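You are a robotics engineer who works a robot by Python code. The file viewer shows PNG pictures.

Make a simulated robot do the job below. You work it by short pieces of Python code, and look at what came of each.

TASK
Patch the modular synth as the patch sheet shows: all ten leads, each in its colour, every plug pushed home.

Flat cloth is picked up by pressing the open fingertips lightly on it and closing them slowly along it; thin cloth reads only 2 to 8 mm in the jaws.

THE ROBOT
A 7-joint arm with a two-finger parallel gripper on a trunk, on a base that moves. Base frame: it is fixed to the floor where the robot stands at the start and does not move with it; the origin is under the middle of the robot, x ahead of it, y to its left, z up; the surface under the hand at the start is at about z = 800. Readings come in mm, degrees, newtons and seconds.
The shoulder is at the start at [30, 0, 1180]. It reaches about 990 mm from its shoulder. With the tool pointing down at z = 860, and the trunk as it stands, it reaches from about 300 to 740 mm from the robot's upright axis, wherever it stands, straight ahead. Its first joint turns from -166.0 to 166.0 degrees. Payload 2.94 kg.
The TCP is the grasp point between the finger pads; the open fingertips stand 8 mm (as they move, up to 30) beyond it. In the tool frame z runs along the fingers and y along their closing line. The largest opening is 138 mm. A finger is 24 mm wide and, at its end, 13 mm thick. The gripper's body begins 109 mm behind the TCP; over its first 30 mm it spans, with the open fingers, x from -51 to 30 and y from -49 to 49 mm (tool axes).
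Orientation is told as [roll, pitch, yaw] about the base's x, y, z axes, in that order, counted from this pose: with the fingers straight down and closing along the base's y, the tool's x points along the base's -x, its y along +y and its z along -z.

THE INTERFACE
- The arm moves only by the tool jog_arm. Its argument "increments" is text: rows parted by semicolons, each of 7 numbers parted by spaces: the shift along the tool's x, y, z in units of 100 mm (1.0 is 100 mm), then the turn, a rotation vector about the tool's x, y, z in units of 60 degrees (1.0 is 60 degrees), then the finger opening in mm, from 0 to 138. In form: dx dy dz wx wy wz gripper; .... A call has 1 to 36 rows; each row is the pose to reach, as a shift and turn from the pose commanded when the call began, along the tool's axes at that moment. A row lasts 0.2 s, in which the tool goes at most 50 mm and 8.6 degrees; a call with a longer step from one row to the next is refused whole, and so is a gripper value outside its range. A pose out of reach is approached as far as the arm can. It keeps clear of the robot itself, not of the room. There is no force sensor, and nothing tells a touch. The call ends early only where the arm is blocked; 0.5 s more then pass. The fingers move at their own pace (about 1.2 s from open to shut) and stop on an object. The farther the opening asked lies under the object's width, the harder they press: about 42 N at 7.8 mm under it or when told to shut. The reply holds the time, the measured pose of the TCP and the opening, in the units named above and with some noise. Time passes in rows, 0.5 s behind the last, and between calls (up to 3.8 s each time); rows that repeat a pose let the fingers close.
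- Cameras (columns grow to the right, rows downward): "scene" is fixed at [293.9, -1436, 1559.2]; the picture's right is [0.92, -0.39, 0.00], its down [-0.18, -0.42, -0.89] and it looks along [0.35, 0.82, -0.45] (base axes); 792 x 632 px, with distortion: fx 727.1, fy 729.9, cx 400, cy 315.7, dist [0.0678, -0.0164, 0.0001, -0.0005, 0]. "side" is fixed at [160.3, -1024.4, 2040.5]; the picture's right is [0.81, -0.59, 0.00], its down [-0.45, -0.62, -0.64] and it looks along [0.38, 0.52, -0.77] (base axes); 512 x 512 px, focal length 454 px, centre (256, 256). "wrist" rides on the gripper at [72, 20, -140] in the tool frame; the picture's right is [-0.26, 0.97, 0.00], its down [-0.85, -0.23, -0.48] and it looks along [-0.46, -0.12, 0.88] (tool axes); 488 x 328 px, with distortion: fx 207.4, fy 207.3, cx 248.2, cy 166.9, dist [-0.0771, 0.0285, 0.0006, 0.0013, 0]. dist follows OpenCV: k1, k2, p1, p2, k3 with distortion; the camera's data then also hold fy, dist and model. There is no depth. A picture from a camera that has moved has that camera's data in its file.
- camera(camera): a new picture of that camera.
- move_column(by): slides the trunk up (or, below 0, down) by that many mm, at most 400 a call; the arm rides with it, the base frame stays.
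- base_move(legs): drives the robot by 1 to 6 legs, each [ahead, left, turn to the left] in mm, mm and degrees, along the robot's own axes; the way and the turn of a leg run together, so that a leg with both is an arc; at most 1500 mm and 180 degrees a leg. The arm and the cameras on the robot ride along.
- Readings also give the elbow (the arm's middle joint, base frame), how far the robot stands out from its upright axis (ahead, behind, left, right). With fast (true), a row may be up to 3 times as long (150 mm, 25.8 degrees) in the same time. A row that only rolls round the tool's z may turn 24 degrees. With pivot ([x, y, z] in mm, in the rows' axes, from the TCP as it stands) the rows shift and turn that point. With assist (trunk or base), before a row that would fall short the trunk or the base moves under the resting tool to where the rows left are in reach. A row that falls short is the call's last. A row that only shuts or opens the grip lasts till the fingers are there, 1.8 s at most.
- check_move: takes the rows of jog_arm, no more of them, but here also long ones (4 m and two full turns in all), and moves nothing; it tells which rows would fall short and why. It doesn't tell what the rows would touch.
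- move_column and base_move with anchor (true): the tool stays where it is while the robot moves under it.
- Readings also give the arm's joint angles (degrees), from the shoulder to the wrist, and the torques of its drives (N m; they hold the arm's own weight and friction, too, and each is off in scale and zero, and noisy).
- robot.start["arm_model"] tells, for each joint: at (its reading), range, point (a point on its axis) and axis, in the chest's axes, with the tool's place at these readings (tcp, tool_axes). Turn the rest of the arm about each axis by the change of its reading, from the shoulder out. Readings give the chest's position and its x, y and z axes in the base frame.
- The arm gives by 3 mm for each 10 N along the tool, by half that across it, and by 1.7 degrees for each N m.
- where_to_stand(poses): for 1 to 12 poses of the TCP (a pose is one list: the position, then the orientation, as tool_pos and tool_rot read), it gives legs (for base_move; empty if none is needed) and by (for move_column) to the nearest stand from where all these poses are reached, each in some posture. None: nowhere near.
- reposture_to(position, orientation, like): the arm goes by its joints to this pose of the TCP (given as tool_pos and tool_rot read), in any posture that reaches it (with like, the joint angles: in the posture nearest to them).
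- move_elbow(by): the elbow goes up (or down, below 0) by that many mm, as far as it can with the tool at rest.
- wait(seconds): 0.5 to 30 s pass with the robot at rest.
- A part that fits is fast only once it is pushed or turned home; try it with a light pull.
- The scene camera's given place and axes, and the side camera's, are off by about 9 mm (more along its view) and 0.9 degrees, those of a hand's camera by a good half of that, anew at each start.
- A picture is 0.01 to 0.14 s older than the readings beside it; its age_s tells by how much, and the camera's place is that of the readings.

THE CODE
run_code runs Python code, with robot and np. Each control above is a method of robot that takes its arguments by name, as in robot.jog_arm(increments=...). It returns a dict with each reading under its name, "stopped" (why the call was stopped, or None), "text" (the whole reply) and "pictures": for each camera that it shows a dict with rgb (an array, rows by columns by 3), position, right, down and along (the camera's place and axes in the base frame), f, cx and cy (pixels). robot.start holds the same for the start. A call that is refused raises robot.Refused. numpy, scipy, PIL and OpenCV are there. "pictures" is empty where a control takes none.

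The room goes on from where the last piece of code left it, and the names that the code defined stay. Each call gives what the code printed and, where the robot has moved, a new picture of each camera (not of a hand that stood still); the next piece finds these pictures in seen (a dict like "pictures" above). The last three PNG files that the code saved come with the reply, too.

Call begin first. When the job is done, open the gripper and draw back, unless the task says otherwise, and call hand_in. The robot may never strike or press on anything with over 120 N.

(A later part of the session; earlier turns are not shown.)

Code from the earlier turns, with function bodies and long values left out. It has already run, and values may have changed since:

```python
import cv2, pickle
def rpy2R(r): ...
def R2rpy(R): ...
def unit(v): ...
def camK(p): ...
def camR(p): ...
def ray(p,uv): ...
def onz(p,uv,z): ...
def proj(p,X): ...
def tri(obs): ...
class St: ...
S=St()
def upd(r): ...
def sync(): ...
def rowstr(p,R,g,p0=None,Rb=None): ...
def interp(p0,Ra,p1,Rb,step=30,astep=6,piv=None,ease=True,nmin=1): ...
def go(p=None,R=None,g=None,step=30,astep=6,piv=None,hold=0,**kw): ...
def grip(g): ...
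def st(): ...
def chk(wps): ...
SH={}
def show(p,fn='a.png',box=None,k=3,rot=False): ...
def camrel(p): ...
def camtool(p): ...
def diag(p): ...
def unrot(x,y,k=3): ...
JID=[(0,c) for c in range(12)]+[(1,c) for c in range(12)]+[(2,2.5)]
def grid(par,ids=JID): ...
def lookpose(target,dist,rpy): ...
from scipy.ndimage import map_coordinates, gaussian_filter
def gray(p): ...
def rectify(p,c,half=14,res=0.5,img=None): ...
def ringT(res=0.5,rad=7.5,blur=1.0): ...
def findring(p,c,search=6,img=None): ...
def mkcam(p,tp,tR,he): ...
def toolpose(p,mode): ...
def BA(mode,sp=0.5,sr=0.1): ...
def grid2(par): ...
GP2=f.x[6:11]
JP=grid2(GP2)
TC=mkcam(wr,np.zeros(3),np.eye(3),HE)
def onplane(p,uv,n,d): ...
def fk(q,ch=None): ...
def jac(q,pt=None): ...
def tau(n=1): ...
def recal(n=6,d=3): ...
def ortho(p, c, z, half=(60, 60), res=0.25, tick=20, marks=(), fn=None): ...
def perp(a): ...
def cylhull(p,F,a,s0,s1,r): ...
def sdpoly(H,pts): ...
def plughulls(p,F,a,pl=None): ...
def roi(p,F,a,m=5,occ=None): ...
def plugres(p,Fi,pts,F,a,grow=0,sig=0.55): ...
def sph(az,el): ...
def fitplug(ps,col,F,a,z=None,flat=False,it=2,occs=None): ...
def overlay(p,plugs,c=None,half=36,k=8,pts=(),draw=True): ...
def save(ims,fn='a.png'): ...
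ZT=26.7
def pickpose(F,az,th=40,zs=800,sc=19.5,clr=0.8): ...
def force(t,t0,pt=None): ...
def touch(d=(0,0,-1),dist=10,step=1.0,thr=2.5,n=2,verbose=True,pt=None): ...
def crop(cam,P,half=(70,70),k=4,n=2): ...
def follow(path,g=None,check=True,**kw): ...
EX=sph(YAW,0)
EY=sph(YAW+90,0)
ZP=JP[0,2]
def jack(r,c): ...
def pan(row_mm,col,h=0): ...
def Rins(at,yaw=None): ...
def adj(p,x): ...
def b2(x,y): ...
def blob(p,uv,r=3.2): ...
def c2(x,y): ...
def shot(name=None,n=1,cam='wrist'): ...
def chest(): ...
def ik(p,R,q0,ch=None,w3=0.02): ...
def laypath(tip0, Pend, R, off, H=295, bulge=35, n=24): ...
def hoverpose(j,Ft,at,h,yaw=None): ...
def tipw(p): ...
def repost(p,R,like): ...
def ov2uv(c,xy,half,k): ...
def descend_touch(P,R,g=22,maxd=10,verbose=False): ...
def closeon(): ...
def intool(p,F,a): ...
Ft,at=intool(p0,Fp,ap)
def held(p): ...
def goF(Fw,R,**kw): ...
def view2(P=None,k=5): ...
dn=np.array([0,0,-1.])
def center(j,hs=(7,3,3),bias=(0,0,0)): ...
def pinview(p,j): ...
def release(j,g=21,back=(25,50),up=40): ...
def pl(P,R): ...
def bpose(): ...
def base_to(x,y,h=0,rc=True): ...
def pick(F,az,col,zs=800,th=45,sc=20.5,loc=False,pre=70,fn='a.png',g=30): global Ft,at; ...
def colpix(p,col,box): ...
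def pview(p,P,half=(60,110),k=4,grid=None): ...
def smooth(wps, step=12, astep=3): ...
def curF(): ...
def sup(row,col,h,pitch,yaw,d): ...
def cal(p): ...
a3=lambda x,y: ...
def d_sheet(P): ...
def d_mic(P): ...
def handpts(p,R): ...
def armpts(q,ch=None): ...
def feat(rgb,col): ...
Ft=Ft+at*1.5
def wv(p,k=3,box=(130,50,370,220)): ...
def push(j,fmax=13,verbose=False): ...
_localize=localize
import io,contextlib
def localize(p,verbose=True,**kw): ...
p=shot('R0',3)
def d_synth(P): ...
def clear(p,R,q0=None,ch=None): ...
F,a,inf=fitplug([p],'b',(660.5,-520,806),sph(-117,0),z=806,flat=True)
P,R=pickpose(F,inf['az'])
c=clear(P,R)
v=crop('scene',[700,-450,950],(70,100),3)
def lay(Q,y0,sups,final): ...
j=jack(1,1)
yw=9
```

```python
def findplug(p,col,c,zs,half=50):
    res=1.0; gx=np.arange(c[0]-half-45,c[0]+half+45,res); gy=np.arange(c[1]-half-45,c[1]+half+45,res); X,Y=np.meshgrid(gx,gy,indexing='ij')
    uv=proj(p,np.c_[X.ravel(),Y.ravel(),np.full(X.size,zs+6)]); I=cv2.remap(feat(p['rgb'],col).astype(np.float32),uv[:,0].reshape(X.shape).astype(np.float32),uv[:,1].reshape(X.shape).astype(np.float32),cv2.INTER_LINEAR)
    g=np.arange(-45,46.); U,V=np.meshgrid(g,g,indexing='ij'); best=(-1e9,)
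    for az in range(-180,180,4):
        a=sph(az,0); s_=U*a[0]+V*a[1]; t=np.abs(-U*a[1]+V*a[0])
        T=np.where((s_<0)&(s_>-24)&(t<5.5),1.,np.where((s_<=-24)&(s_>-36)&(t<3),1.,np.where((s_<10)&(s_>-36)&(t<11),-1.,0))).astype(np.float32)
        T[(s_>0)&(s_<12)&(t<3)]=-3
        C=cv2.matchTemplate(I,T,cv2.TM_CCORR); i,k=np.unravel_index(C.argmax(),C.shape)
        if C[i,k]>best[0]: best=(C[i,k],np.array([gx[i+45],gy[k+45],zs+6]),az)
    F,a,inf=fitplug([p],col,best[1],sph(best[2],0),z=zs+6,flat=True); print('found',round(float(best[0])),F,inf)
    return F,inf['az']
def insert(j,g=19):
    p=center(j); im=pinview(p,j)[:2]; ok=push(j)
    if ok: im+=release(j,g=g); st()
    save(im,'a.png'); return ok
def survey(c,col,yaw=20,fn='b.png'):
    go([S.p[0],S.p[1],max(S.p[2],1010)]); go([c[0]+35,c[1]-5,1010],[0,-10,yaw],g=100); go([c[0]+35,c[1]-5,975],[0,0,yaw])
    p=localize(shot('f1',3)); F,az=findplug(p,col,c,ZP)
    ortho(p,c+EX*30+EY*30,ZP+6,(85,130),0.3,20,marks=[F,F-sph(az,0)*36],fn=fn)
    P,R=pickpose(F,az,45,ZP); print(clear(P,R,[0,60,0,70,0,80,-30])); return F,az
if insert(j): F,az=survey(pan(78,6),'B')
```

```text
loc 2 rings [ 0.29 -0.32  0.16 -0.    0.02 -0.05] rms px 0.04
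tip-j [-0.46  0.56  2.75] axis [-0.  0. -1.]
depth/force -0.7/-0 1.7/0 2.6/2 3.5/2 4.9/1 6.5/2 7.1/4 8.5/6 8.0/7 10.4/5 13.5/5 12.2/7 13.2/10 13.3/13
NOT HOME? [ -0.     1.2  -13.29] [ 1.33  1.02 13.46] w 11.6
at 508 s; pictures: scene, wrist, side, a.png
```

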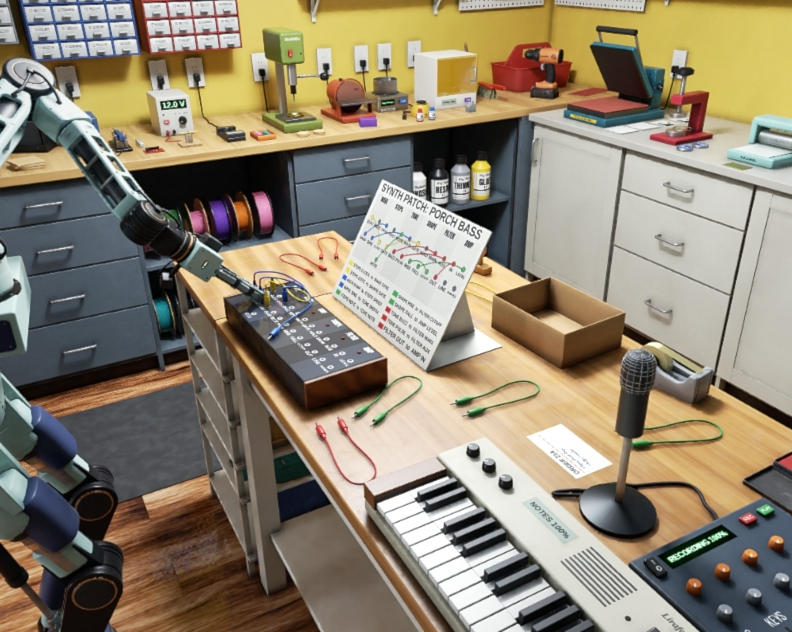

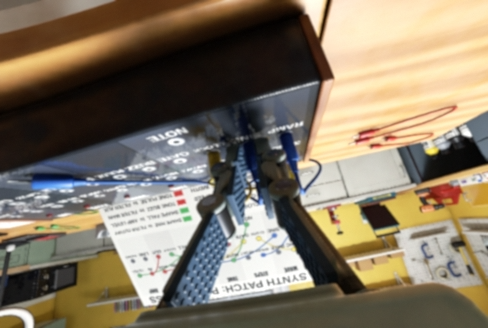

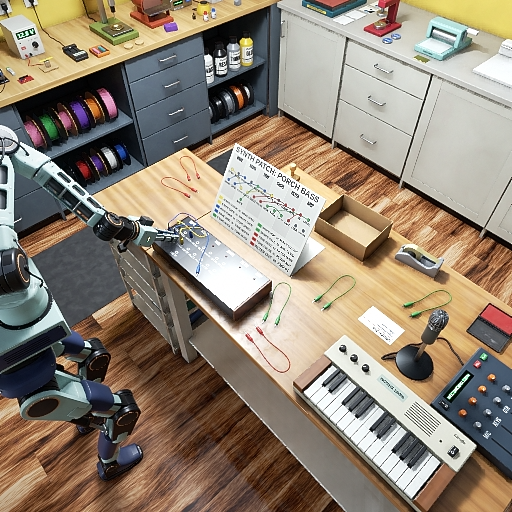

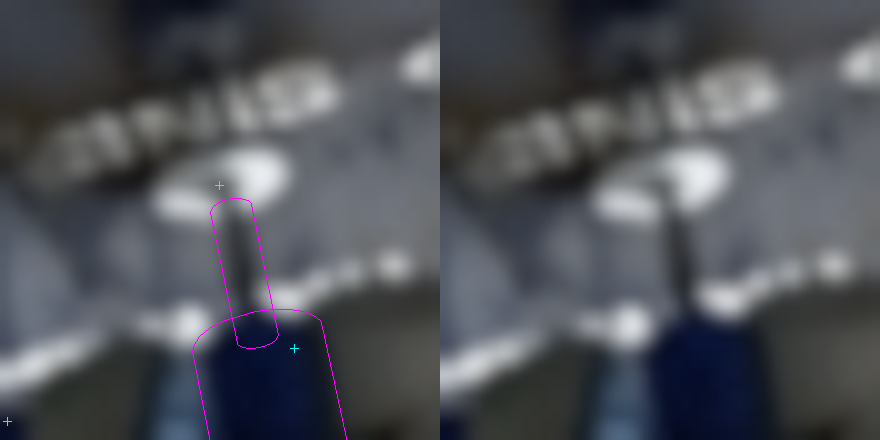

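```python
def findring(p,c,search=6,img=None):
    cc=(np.array(c)-p['position'])@camR(p)
    if cc[2]<30 or abs(cc[0]/cc[2])>1.3 or abs(cc[1]/cc[2])>1: return None
    uv=proj(p,c)
    if not(22<uv[0]<466 and 22<uv[1]<306): return None
    img=gray(p) if img is None else img
    A=np.array([proj(p,c+e)-proj(p,c-e) for e in (np.array([.5,0,0]),np.array([0,.5,0]))]).T; Ai=np.linalg.inv(A)
    sv_=np.linalg.svd(A)[1]
    if sv_[1]<0.28: return None
    k=3; n=int(np.ceil(8*sv_[0]+2))*k; g=np.arange(-n,n+1)/k; U,V=np.meshgrid(g,g); r=np.linalg.norm(np.stack([U,V],-1)@Ai.T,axis=-1)
    T=gaussian_filter(((r<6.3)&(r>2.3)).astype(np.float32),1.05*k); M=cv2.dilate((r<6.9).astype(np.uint8),cv2.getStructuringElement(cv2.MORPH_ELLIPSE,(7,7))).astype(np.float32)
    m=int(np.ceil(min(search*sv_[0],8)*k*0.7))+1; g2=np.arange(-n-m,n+m+1)/k; U2,V2=np.meshgrid(g2+uv[0],g2+uv[1])
    I=map_coordinates(img[max(0,int(uv[1])-45):int(uv[1])+46,max(0,int(uv[0])-45):int(uv[0])+46],[V2-max(0,int(uv[1])-45),U2-max(0,int(uv[0])-45)],order=3,mode='nearest').astype(np.float32)
    C=np.nan_to_num(cv2.matchTemplate(I,T,cv2.TM_CCOEFF_NORMED,mask=M),nan=-1,posinf=-1,neginf=-1)
    i,j_=np.unravel_index(np.argmax(C),C.shape)
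    if i in(0,C.shape[0]-1) or j_ in (0,C.shape[1]-1): return None
    di=0.5*(C[i-1,j_]-C[i+1,j_])/(C[i-1,j_]-2*C[i,j_]+C[i+1,j_]); dj=0.5*(C[i,j_-1]-C[i,j_+1])/(C[i,j_-1]-2*C[i,j_]+C[i,j_+1])
    o=uv+np.array([j_+dj-m,i+di-m])/k
    return o,C[i,j_],c,I[i:i+T.shape[0],j_:j_+T.shape[1]][M>0].std()
FILLED=[(1,2),(0,0),(1,0),(0,2),(1,1)]
def localize(p,verbose=True,**kw):
    kw.setdefault('excl',FILLED)
    if verbose: return _localize(p,True,**kw)
    with contextlib.redirect_stdout(io.StringIO()): return _localize(p,False,**kw)
for n in ('hv','in1','f1','f2'):
    q=SH[n]; q=localize(q); print(n,[(JID[k],round(float(o[1]),2)) for k in range(25) for o in [findring(q,JP[k],2)] if o and o[1]>0.7])
def push(j,fmax=13):
    p0=S.p.copy(); go(p0+[0,0,-1]); t0=tau(3); k=1; hist=[]
    while k<32:
        k+=1.5; go(p0+[0,0,-k]); t=tau(2); Fv=force(t,t0,S.p+S.R@Ft)
        q=localize(shot(None,1),False); d=tipw(q)-j; hist.append((k,d,Fv))
        if d[2]>-4 and Fv[2]>5:
            print('MISSED',[(round(h[1][2],1),round(h[2][2],1)) for h in hist],d,Fv); go(p0); return False
        if Fv[2]>fmax and (d[2]<-11.5 or Fv[2]>fmax+5): break
    print('depth/force',' '.join('%.1f/%.0f'%(-h[1][2],h[2][2]) for h in hist))
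    ok=np.mean([h[1][2] for h in hist[-2:]])<-11.8 and Fv[2]>fmax
    print('home' if ok else 'NOT HOME?',d,Fv,'w',S.w)
    go(S.p+[0,0,Fv[2]*0.45])
    if ok: FILLED.append(JID[int(np.argmin(np.linalg.norm(JP-j,axis=1)))])
    return ok
save(release(j,g=18),'a.png'); F,az=survey(pan(78,6),'B')
```

```text
loc 7 rings [-0.28 -0.04  0.5  -0.07 -0.01  0.04] rms px 0.09
hv [((0, 3), 0.94), ((0, 4), 0.89), ((1, 1), 0.77), ((1, 3), 0.98), ((1, 4), 0.93), ((1, 5), 0.93), ((1, 6), 0.94), ((2, 2.5), 0.97)]
loc 6 rings [-0.24 -0.8  -0.09  0.03  0.08  0.09] rms px 0.12
in1 [((0, 3), 0.97), ((0, 4), 0.98), ((0, 5), 0.97), ((0, 6), 0.96), ((1, 1), 0.98), ((1, 3), 0.7), ((1, 4), 0.93), ((1, 5), 0.81), ((2, 2.5), 0.97)]
loc 13 rings [-0.01 -0.67 -0.22 -0.02 -0.02 -0.06] rms px 0.07
f1 [((0, 4), 0.95), ((0, 5), 0.99), ((0, 6), 0.97), ((0, 7), 0.98), ((0, 8), 0.99), ((0, 9), 0.99), ((0, 10), 0.98), ((0, 11), 0.98), ((1, 1), 0.89), ((1, 3), 0.89), ((1, 5), 0.99), ((1, 6), 0.98), ((1, 7), 0.99), ((1, 8), 0.99), ((1, 9), 0.99), ((1, 10), 0.97), ((1, 11), 0.97), ((2, 2.5), 0.96)]
loc 6 rings [-0.06 -0.65 -0.88  0.23  0.07  0.1 ] rms px 0.05
f2 [((0, 1), 0.77), ((0, 2), 0.79), ((0, 3), 0.72), ((0, 4), 0.98), ((0, 5), 0.96), ((0, 6), 0.78), ((1, 3), 0.98), ((1, 5), 0.98), ((1, 6), 0.94), ((2, 2.5), 0.97)]
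Traceback (most recent call last):
  File "code58", line 42, in <module>
    save(release(j,g=18),'a.png'); F,az=survey(pan(78,6),'B')
         ~~~~~~~^^^^^^^^
  File "code37", line 25, in release
    go(S.p-S.R[:,2]*back[1]+[0,0,up],step=15)
    ~~^^^^^^^^^^^^^^^^^^^^^^^^^^^^^^^^^^^^^^^
  File "code4", line 44, in go
    return follow(path,g,**kw)
  File "code22", line 8, in follow
    if 'every row is in reach' not in t: raise RuntimeError('check: '+t)
                                         ^^^^^^^^^^^^^^^^^^^^^^^^^^^^^^^
RuntimeError: check: would fall short: row 5, 6 (row 5: joint 4 at its end (1 is at the shoulder); short by 12.0 mm and 0.0 degrees; the last pose is in reach with the trunk moved by -150.0 mm; with assist the robot looks for a place from which the rows are in reach)
at 511 s; pictures: scene, wrist, side
```

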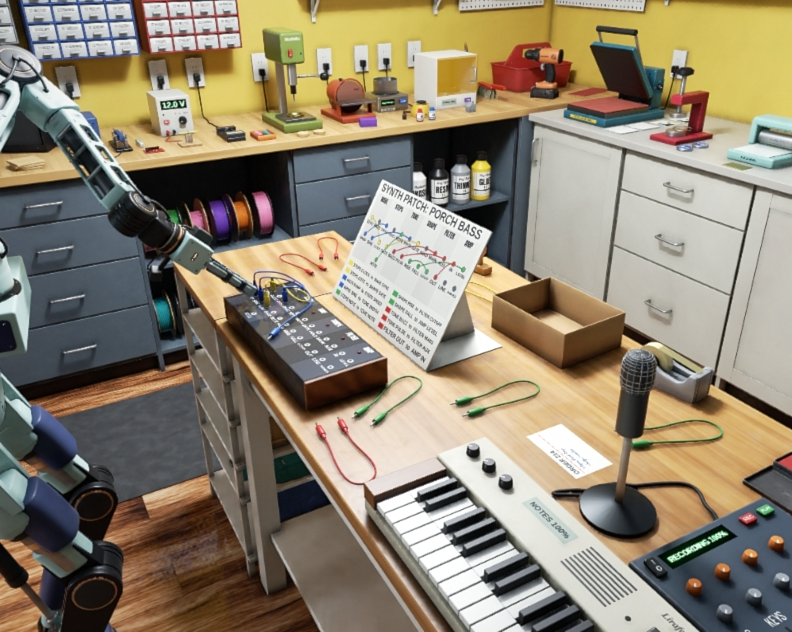

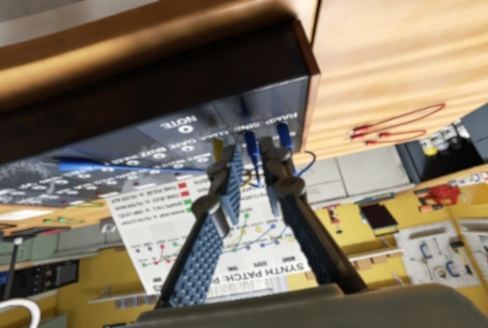

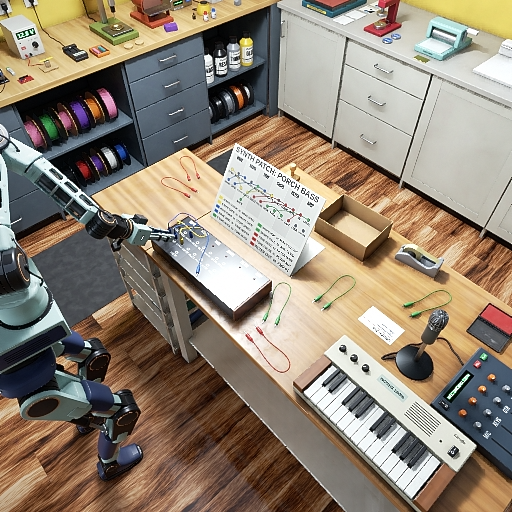

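```python
def release(j,g=19):
    grip(g); go(S.p-S.R[:,2]*22+[0,0,3],step=8); p=localize(shot('in1',3),False)
    rp=R2rpy(S.R); go(S.p-sph(rp[2],0)*8+[0,0,80],[0,-28,rp[2]],step=12)
    return [overlay(p,[(j,dn)],half=30,k=7),overlay(p,[(j,dn)],half=30,k=7,draw=False)]
p=SH['in1']; save([overlay(p,[(j,dn)],half=30,k=7),overlay(p,[(j,dn)],half=30,k=7,draw=False)],'a.png')
go(S.p-EX*8+[0,0,80],[0,-28,9],step=12)
F,az=survey(pan(78,6),'B'); st()
```

```text
loc 11 rings [-0.21  0.02 -0.75 -0.02 -0.02  0.03] rms px 0.06
found 210 [ 537.57 -157.2   863.31] {'rms': 0.188, 'grow': 0.11, 'az': -130.7, 'el': 0.0}
{'q': [-10.0, 68.0, -1.0, 61.0, -26.0, 89.0, -30.0], 'e': 0.0, 'sheet': 140, 'synth': 41, 'mic': 680, 'zmin': 898}
cmd [ 585.61 -153.56  975.  ] [ 0.  0. 20.] meas [ 585.9 -153.6  973.7] [-0.2  0.1 20.1] w 100.5 q [ -32.5   54.2  -61.7   91.3 -129.   -66.5  118.9] elb [322.8, 43.7, 1362.7] t 516.1
at 516 s; pictures: scene, wrist, side, a.png, b.png
```

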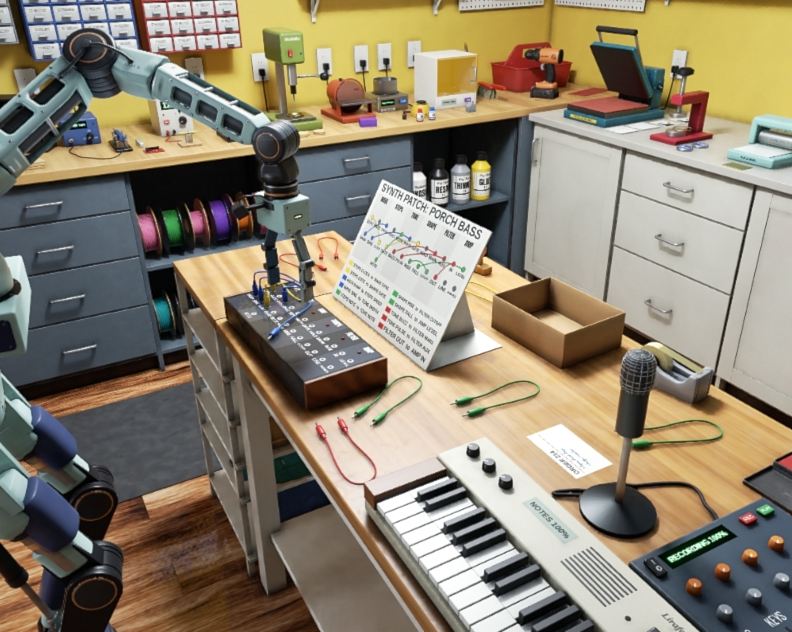

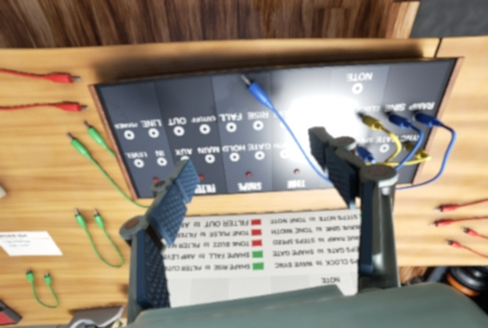

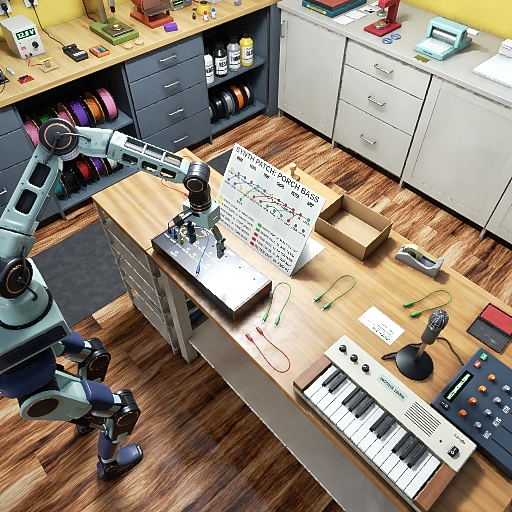

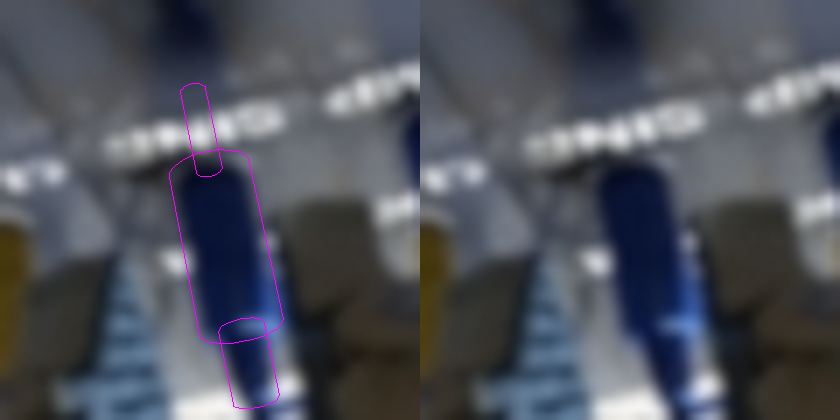

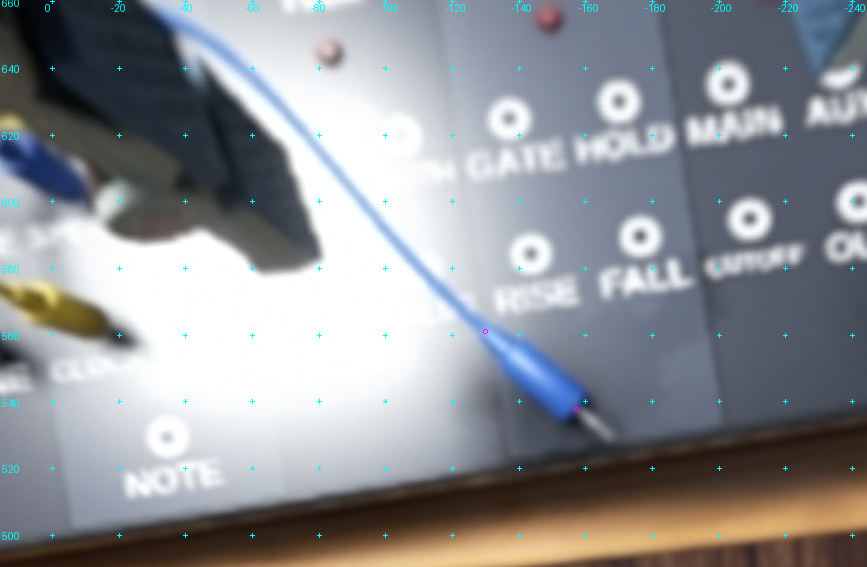

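```python
def normal(P=None,yaw=9,force_=False):
    P=np.array([S.p[0]-40,S.p[1],1130.]) if P is None else np.array(P,float)
    if S.p[2]<1050: go([S.p[0],S.p[1],1050])
    go(P,[0,0,yaw]); q,e=ik(P,[0,0,yaw],[0,20,0,100,0,60,0])
    if force_ or np.abs(q-S.q).max()>50: repost(P,[0,0,yaw],q)
def frontedge(p,F,a):
    v=unit(p['position']-F); v=unit(v-a*(v@a)); u=np.cross(a,v); ss=np.arange(-6,6.01,0.25); out=[]
    for sg in (-1,1):
        P=F+np.outer(ss,a)+v*4.2+u*sg*3.6; uv=proj(p,P)
        c=np.array([map_coordinates(p['rgb'][...,i].astype(float),[uv[:,1],uv[:,0]],order=1) for i in range(3)]).T
        c=c-c.mean(1,keepdims=True); ci,co=c[:6].mean(0),c[-6:].mean(0); t=(c-ci)@(co-ci)/((co-ci)@(co-ci))
        out.append(ss[0]+np.sum(1-np.clip(t,0,1))*0.25)
    return out
for n,Fq,aq in [('pre',np.array([660.44,-519.1,806.]),sph(-121.3,0))]: print(frontedge(SH[n],Fq,aq))
_pick=pick
def pick(F,az,col,**kw):
    global Ft
    _pick(F,az,col,**kw); p=SH['pre']; e=frontedge(p,p['ep']+p['eR']@np.array([Ft[0],0.3,Ft[2]]),p['eR']@at)
    d=float(np.clip(np.mean(e),-0.5,2)); print('front edge',np.round(e,1)); Ft=Ft+at*d
normal([500,-150,1130],20)
go([560,-135,1010],[0,10,45],g=30)
pick(F,az,'B',zs=ZP,loc=True); st()
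```

```text
[np.float64(0.48657530108579206), np.float64(0.3740758654713172)]
cmd [ 500. -150. 1130.] [ 0.  0. 20.] meas [ 499.6 -148.8 1130.1] [-0.1  0.1 20. ] w 100.5 q [  6.8  13.8  -0.2  99.4  -0.2  66.9 -26.9] elb [169.5, -107.6, 1510.9] t 524.3
hover fit [ 538.63 -156.3   863.31] {'rms': 0.109, 'grow': 1.59, 'az': -130.6, 'el': 0.0}
touch True 2.8 z-P 0.8
pre fit [ 538.61 -155.59  863.31] {'rms': 0.143, 'grow': 2.07, 'az': -131.0, 'el': 0.0}
in tool [ 4.88  0.25 37.9 ] [0.7  0.   0.71] theta 44.7 raw [ 4.88  1.41 37.9 ] [0.7  0.01 0.71]
offset from corner 4.11
width 11.5
Ft [ 4.95  0.4  37.72] w 11.5
front edge [1.  1.4]
cmd [ 558.65 -132.93  916.81] [ 0.  45.  49.4] meas [ 559.1 -132.7  916.8] [ 0.  45.2 49.3] w 11.5 q [-11.5  65.3  -3.9  60.9 -24.   90.7 -32.8] elb [384.8, -25.2, 1287.2] t 540.0
at 540 s; pictures: scene, wrist, side, a.png
```

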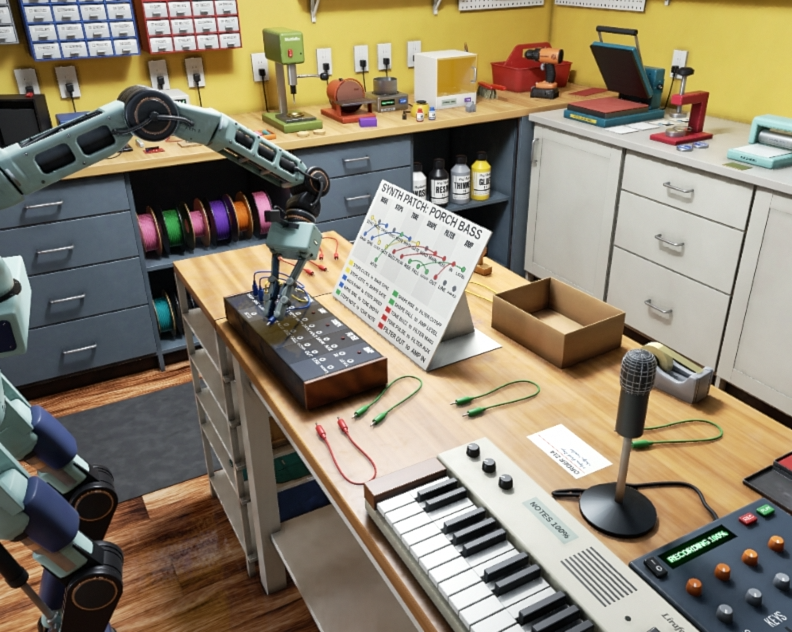

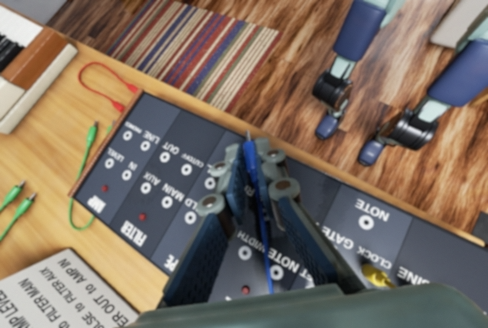

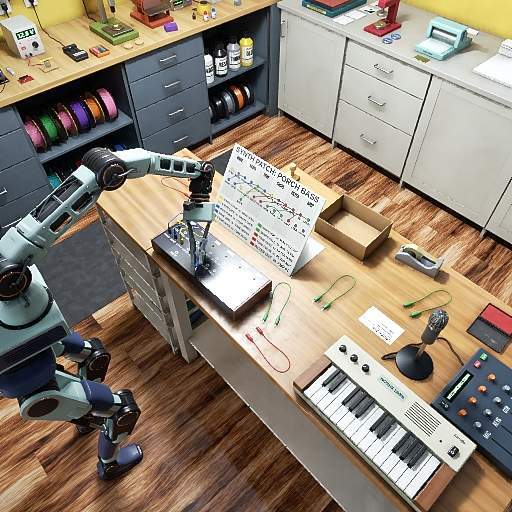

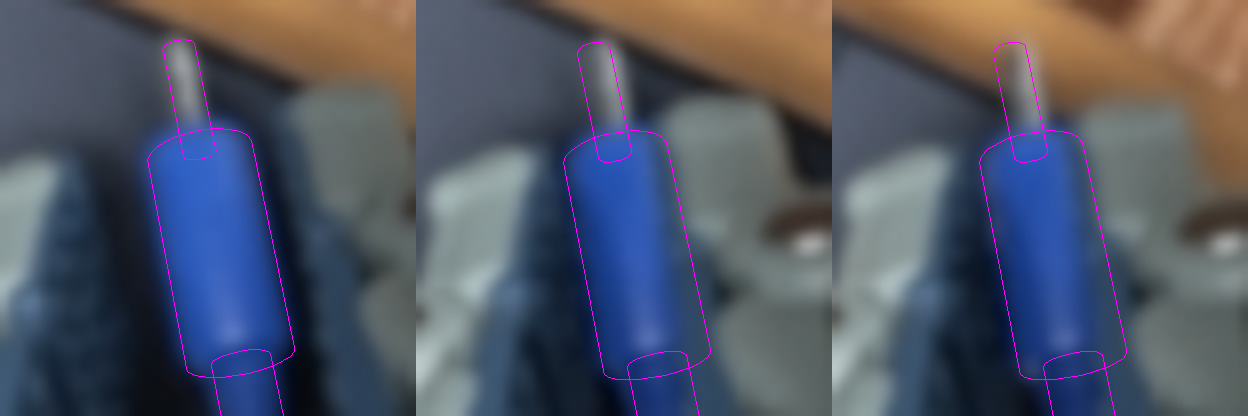

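```python
def pinprofile(ps):
    ss=np.arange(-8,17,0.25); tt=np.arange(-9,9.01,0.1); Sg,Tg=np.meshgrid(ss,tt,indexing='ij')
    P=Ft+np.outer(Sg.ravel(),at)+np.outer(Tg.ravel(),[0,1,0]); uv=proj(TC,P)
    I=np.array([[map_coordinates(p['rgb'][...,i].astype(float),[uv[:,1],uv[:,0]],order=3).reshape(Sg.shape) for i in range(3)] for p in ps])
    M=np.median(I,0); G=M.mean(0); out=[]
    for s0 in (3,6,9):
        pr=G[(ss>=s0)&(ss<s0+3)].mean(0); k=np.abs(tt)<5; side=(np.abs(tt)>4)&(np.abs(tt)<6)
        d=np.polyval(np.polyfit(tt[side],pr[side],1),tt)-pr; w=np.clip(d-0.3*d[k].max(),0,None)*k
        out.append((round(float((w*tt).sum()/max(w.sum(),1e-6)),2),round(float(d[k].max()))))
    im=np.clip(M.transpose(1,2,0)*1.6,0,255).astype(np.uint8); im=cv2.resize(im,(len(tt)*2,len(ss)*5),interpolation=cv2.INTER_CUBIC)
    im[::6,len(tt)]=(255,0,255); im[int(8*4*5),::6]=(255,0,255); im[int(21.5*4*5),::6]=(255,0,255)
    return out,im
j=jack(0,5); yw=45
follow(smooth([(pan(60,5.8,80),[0,20,48]),(pan(30,5.4,110),[0,-25,yw]),(pan(-15,5.2,80),Rins(at,yw))]))
ps=[]
for h in (60,50,42,34,26):
    goF(j+[0,0,h],Rins(at,yw),step=8); ps.append(shot(None,2))
o,im=pinprofile(ps); print(o); st()
save([im]+view2(pan(20,4,30),5),'a.png')
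```

```text
[(0.52, 102), (0.57, 83), (0.8, 55)]
cmd [ 606.3 -119.3  914.8] [ -0.   -44.74  45.  ] meas [ 607.  -120.6  915.6] [ -0.3 -44.9  45.1] w 11.5 q [  58.3   55.5   47.3  111.7   29.3   12.3 -104.2] elb [234.7, -344.8, 1353.1] t 551.0
at 551 s; pictures: scene, wrist, side, a.png
```

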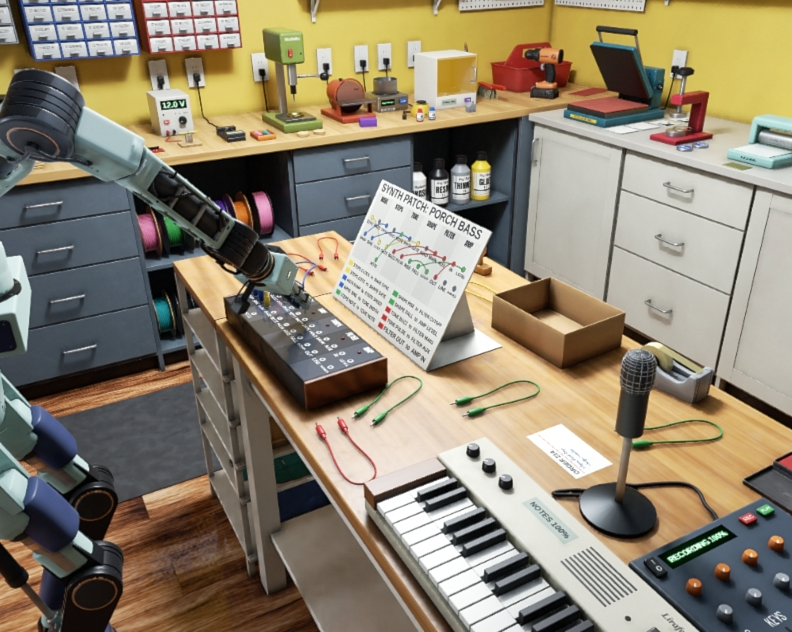

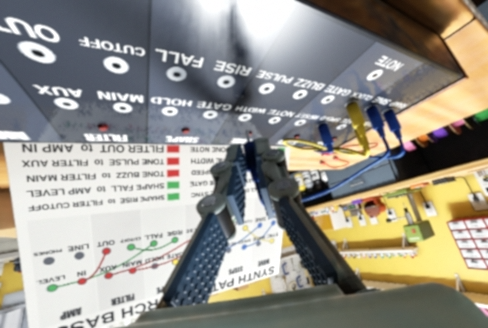

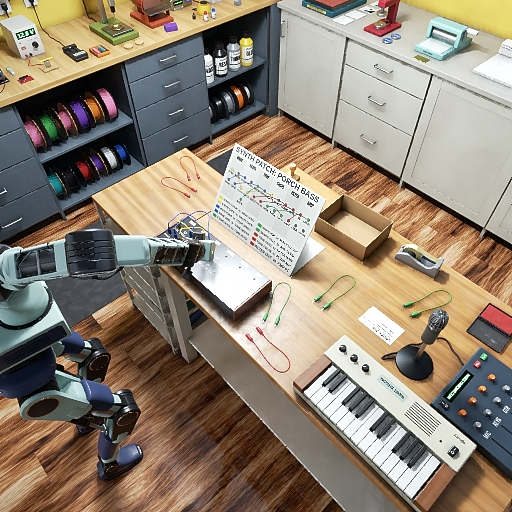

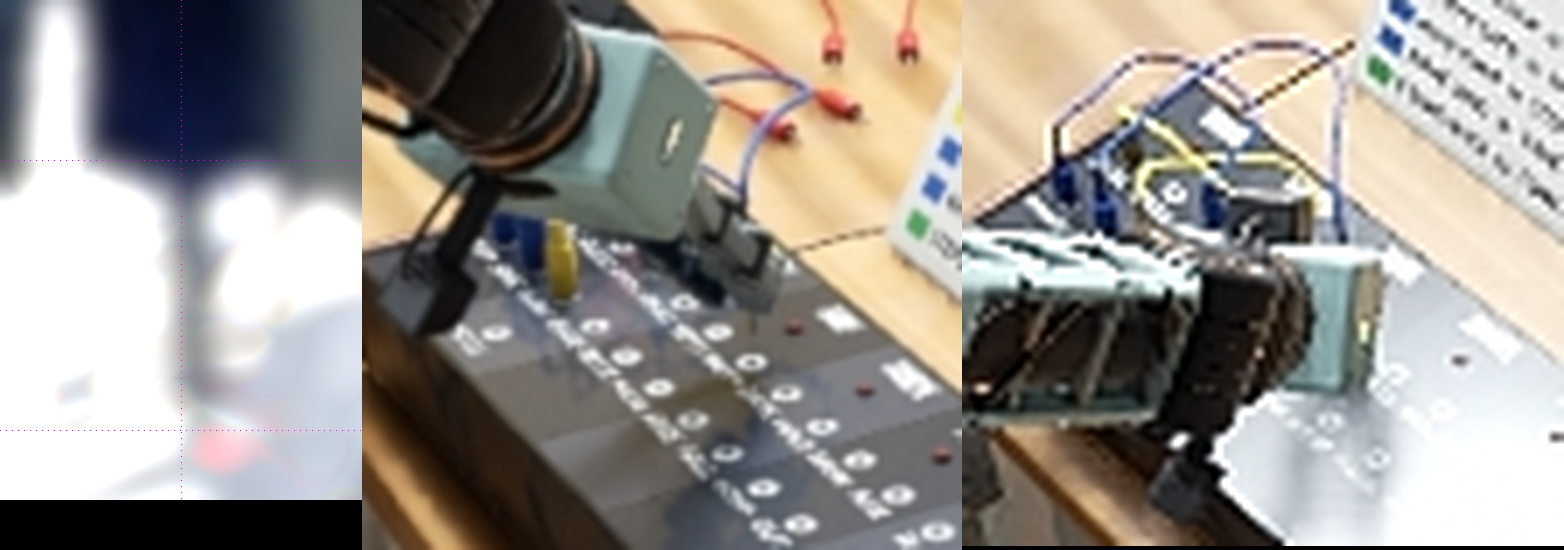

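```python
Ft[1]+=0.7
def overview(fn='b.png',yaw=9,c=None):
    c=pan(20,5) if c is None else c
    go([S.p[0],S.p[1],max(S.p[2],1030)]); go([c[0]+15,c[1],1060],[0,12,yaw],g=138); p=localize(shot('ov',3),False)
    ortho(p,c,ZP,(110,230),0.33,20,fn=fn); return p
if insert(j): overview(c=pan(20,3.5))
```

```text
loc 15 rings [ 0.28 -0.69 -0.13 -0.01 -0.05 -0.07] rms px 0.16
tip-j [-0.05  0.04  3.56] axis [ 0.  0. -1.]
depth/force -1.5/0 0.6/0 1.6/-0 3.0/2 4.1/2 6.0/3 7.2/3 7.9/5 8.6/6 9.3/8 11.6/6 12.8/6 13.7/8 13.7/11 13.7/16
home [ -0.3    0.18 -13.73] [-1.59 -0.88 16.34] w 11.5
cmd [ 589.31 -135.91  988.44] [ -0. -28.  45.] meas [ 590.5 -137.3  986.3] [ -0.1 -28.1  44.8] w 19.6 q [ 36.6  31.9  25.2 108.1  22.8  30.3 -79.7] elb [232.0, -212.4, 1456.2] t 573.2
at 576 s; pictures: scene, wrist, side, a.png, b.png
```

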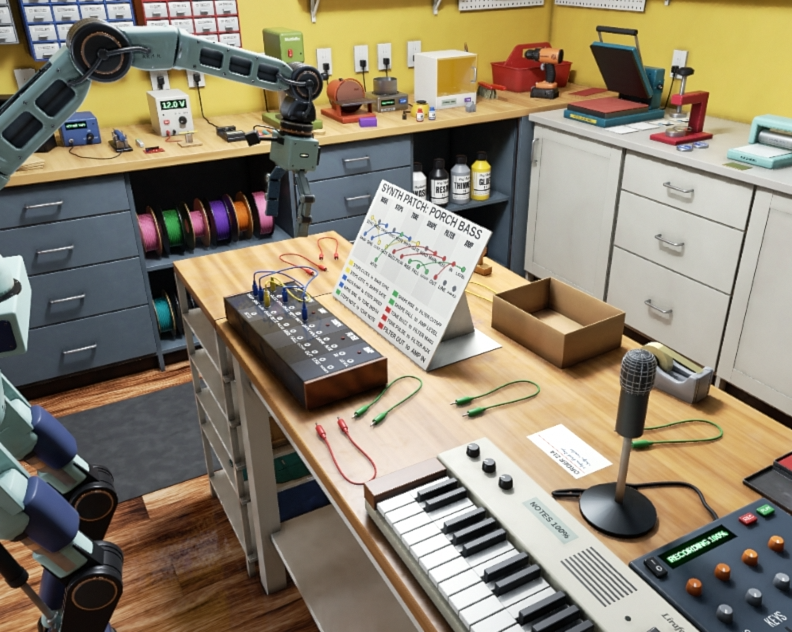

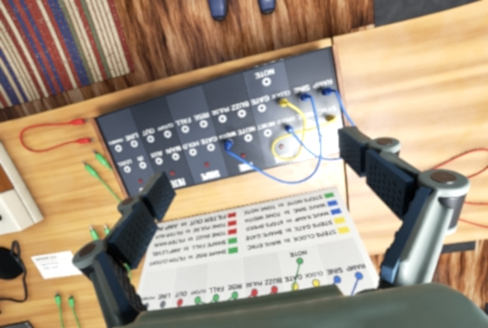

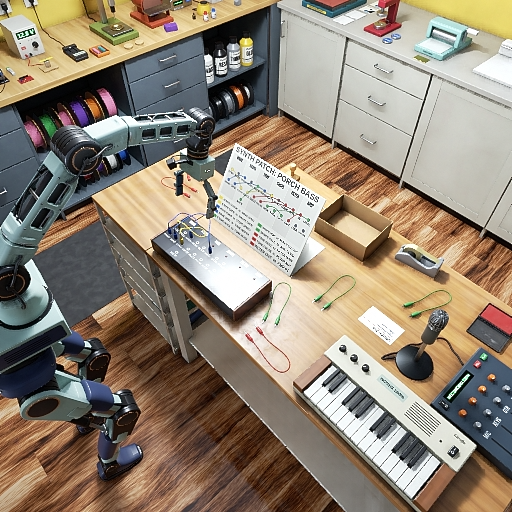

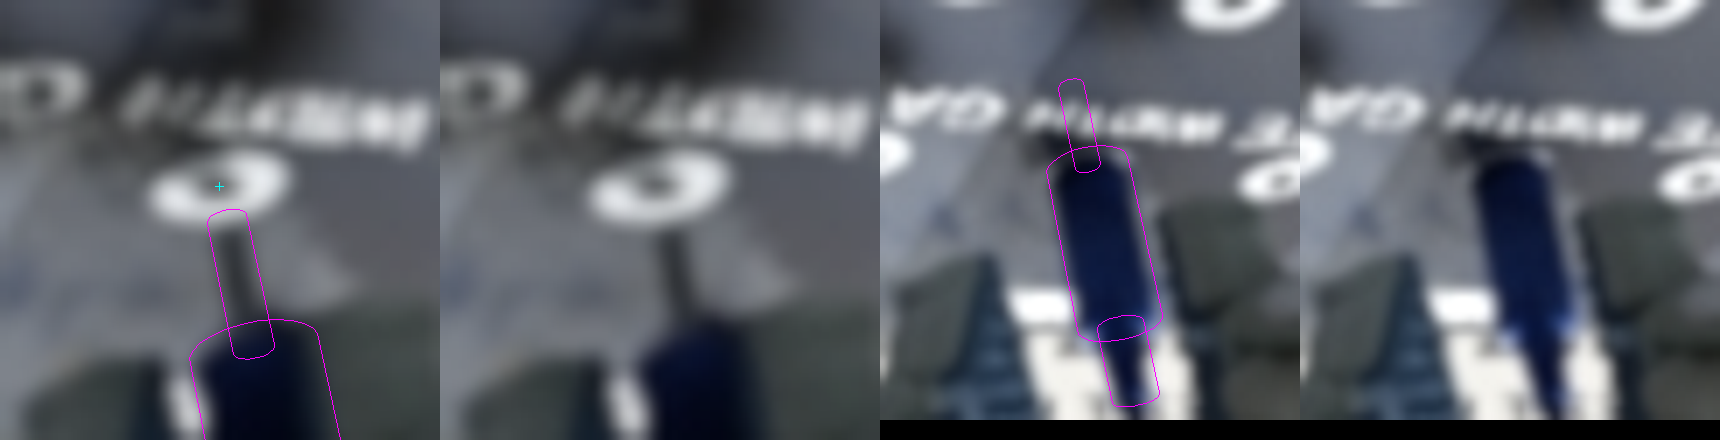

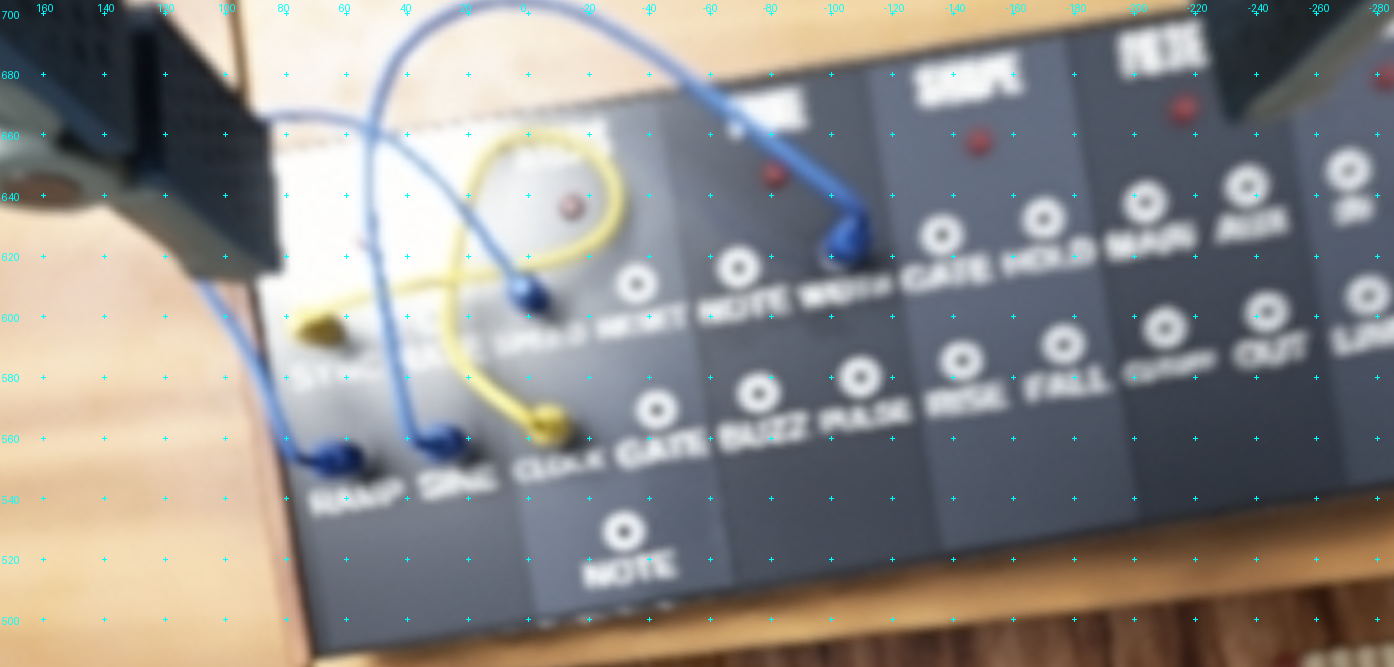

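```python
go([520,-150,1100],[0,0,20],g=60)
base_to(150,-340)
go([660,-420,930],[0,5,33]); p=shot('g1',3)
F,az=findplug(p,'g',(627,-406),800,half=12)
for th in (45,50):
    P,R=pickpose(F,az,th,800,21.5); print(th,clear(P,R),clear(P+[0,0,70],R))
ortho(p,(680,-400),806,(110,110),0.33,20,marks=[F,F-sph(az,0)*36],fn='a.png');
```

```text
base [ 149.9 -341.    -0.2] None out [553.0, 283.0, 283.0, 283.0]
recal [-0.18  0.51 -0.59] [-0.02  0.01 -0.01]
found 230 [ 628.53 -404.84  806.  ] {'rms': 0.109, 'grow': -0.38, 'az': -148.1, 'el': 0.0}
45 {'q': [-5.0, 75.0, 0.0, 57.0, -19.0, 90.0, -20.0], 'e': 0.0, 'sheet': 32, 'synth': 6, 'mic': 391, 'zmin': 841} {'q': [-5.0, 67.0, 0.0, 61.0, -19.0, 94.0, -21.0], 'e': 0.0, 'sheet': 67, 'synth': 60, 'mic': 388, 'zmin': 911}
50 {'q': [-4.0, 70.0, 0.0, 65.0, -18.0, 82.0, -20.0], 'e': 0.0, 'sheet': 56, 'synth': 10, 'mic': 389, 'zmin': 845} {'q': [-4.0, 62.0, 0.0, 68.0, -18.0, 87.0, -21.0], 'e': 0.0, 'sheet': 91, 'synth': 65, 'mic': 386, 'zmin': 915}
at 586 s; pictures: scene, wrist, side, a.png
```

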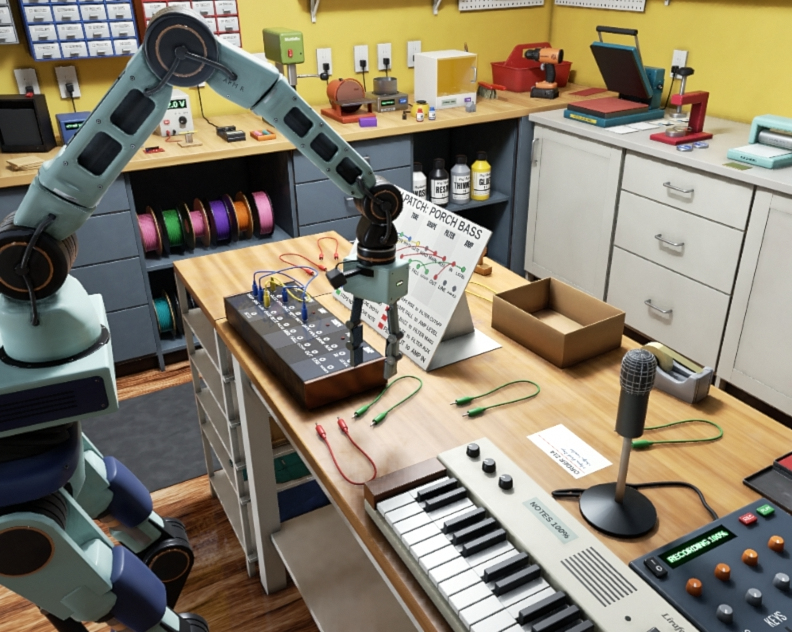

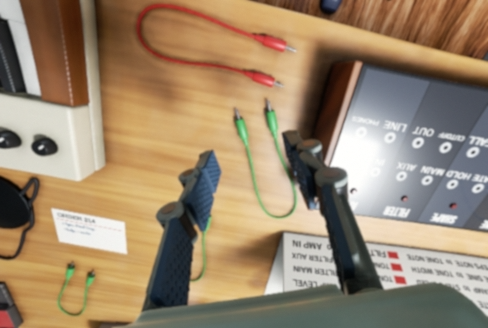

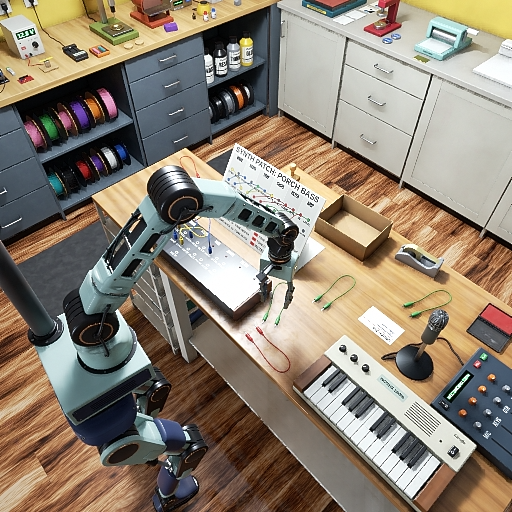

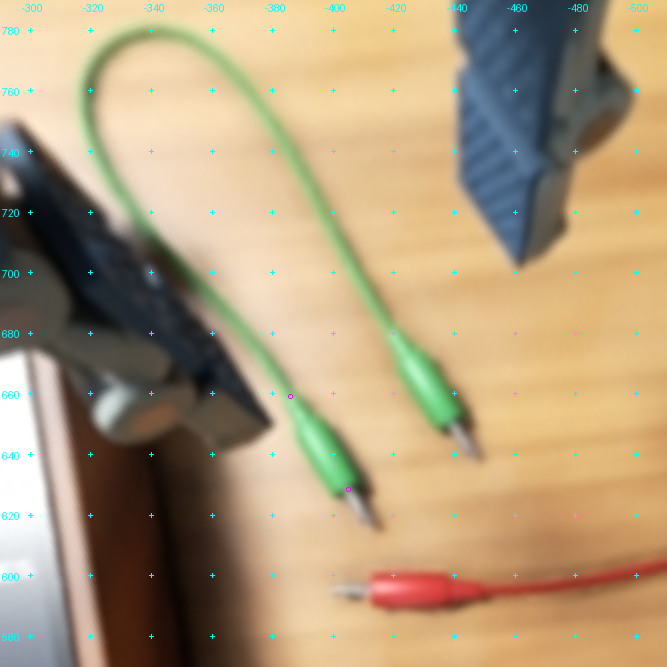

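```python
def fingerpts(p,R,g):
    L=[]
    for sx in(-13,13):
        for sy in(-1,1):
            L+=[(sx,sy*(g/2+13),27),(sx,sy*(g/2+19),-3),(sx,sy*(g/2+24),-35)]+[(sx,sy*((g/2+24)*(1-t)+46*t),-35-74*t) for t in (.25,.5,.75,1)]
    return p+np.array(L)@R.T
P,R=pickpose(F,az,50,800,21.5); d=d_synth(fingerpts(P,R,26)); print(d.min(), d_synth(handpts(P,R)[0])[:18].min())
if d.min()>6:
    go([660,-400,960],[0,15,32],g=26); pick(F,az,'g',th=50,sc=21.5,g=26); st()
```

```text
4.188850552764222 23.00804550299759
at 586 s; pictures: none, as the robot has not moved
```

```python
def pick(F,az,col,zs=800,th=45,sc=20.5,loc=False,pre=70,fn='a.png',g=30,daz=0):
    global Ft,at
    F=np.array([F[0],F[1],zs+6.]); L=(lambda p:localize(p,False)) if loc else (lambda p:p)
    def pp(F,az): return pickpose(F-sph(az,0)*sc+sph(az+daz,0)*sc,az+daz,th,zs,sc)
    P,R=pp(F,az)
    go(P+[0,0,pre],R,g=g); go(P+[0,0,18],step=15)
    p=L(shot('h',2)); F1,a1,inf=fitplug([p],col,F,sph(az,0),z=zs+6,flat=True); print('hover fit',F1,inf)
    if np.linalg.norm(F1-F)>6 or abs((inf['az']-az+180)%360-180)>10:
        save([overlay(p,[(F1,a1)],half=50,k=6)],fn); raise RuntimeError('hover fit differs')
    F=F1; az=inf['az']; F=F+a1*float(np.clip(np.mean(frontedge(p,F,a1)),-.5,1.5))*0.5
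    P,R=pp(F,az); P=P+np.r_[(S.p-p['ep'])[:2],0.5]
    ok=descend_touch(P,R)
    p0=L(shot('pre',3)); Fp,ap,inf=fitplug([p0],col,F,sph(az,0),z=zs+6,flat=True)
    e=frontedge(p0,Fp,ap); Fp=Fp+ap*float(np.clip(np.mean(e),-0.5,2))*0.8; print('pre fit',Fp,inf,'edge',np.round(e,1))
    Ft,at=intool(p0,Fp,ap); Ft[1]=0.4
    n=np.array([at[2],0,-at[0]]); off=(Ft-np.array([-12,0,ZT]))@n; print('offset from corner',round(off,2))
    if ok and abs(off-4.3)<1.5:
        r=unit(Ft-TC['position']); y=Ft[1]; Ft=Ft+r*(0.6*(4.3-off)/(r@n)); Ft[1]=y
    closeon(); p1=shot('post',3)
    go(S.p+[0,0,30],step=10); p2=shot('lift',3); print('Ft',Ft,'w',S.w)
    save([overlay(p0,[(Fp,ap)],half=26,k=8),overlay(p1,held(p1),half=26,k=8),overlay(p2,held(p2),half=26,k=8)],fn)
P,R=pickpose(F-sph(az,0)*21.5+sph(az-7,0)*21.5,az-7,50,800,21.5); d=d_synth(fingerpts(P,R,26)); print(d.min(),clear(P,R))
if d.min()>8:
    go([660,-400,960],[0,15,25],g=26); pick(F,az,'g',th=50,sc=21.5,g=26,daz=-7); st()
```

```text
4.698543643959969 {'q': [-2.0, 72.0, 0.0, 61.0, -14.0, 85.0, -17.0], 'e': 0.0, 'sheet': 50, 'synth': 15, 'mic': 380, 'zmin': 845}
at 586 s; pictures: none, as the robot has not moved
```

```python
for da in (0,-7,-14,7):
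  for th in (50,):
    P,R=pickpose(F-sph(az,0)*21.5+sph(az+da,0)*21.5,az+da,th,800,21.5); X=fingerpts(P,R,26); d=d_synth(X); i=d.argmin(); print(da,d.round(0),R.T@(X[i]-P),X[i])
print(pan(-62,5.5)-EY*220, pan(105,5.5)-EY*220)
print(onz(SH['g1'],[(354,62),(335,63)],ZP),onz(SH['g1'],[(325,210)],ZP))
```

```text
0 [78. 76. 72. 70. 70. 73. 79. 30. 17.  4.  4. 18. 33. 47. 85. 83. 80. 80. 83. 88. 94. 38. 25. 14. 22. 35. 49. 64.] [-13.  37. -35.] [ 661.55 -340.71  847.42]
-7 [ 79.  79.  79.  78.  79.  82.  89.  29.  18.   7.   5.  18.  33.  47.  84.  85.  84.  86.  89.  95. 102.  34.  23.  14.  22.  35.  49.  64.] [-13.    39.25 -53.5 ] [ 677.71 -335.85  861.59]
-14 [ 80.  83.  84.  85.  87.  92.  98.  28.  19.  11.   8.  19.  33.  47.  83.  86.  88.  90.  95. 101. 109.  31.  22.  16.  23.  36.  49.  64.] [-13.    39.25 -53.5 ] [ 684.5  -340.05  861.59]
7 [76. 72. 66. 62. 61. 63. 70. 31. 16.  2.  4. 18. 33. 47. 86. 82. 76. 75. 76. 81. 87. 41. 26. 14. 21. 35. 49. 64.] [-13.  37. -35.] [ 655.01 -339.3   847.42]
[ 720.76 -327.05  857.31] [ 555.83 -353.28  857.31]
[[ 553.57 -350.94  857.31]
 [ 560.37 -367.78  857.31]] [ 715.28 -302.02  857.31]
at 586 s; pictures: none, as the robot has not moved
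```

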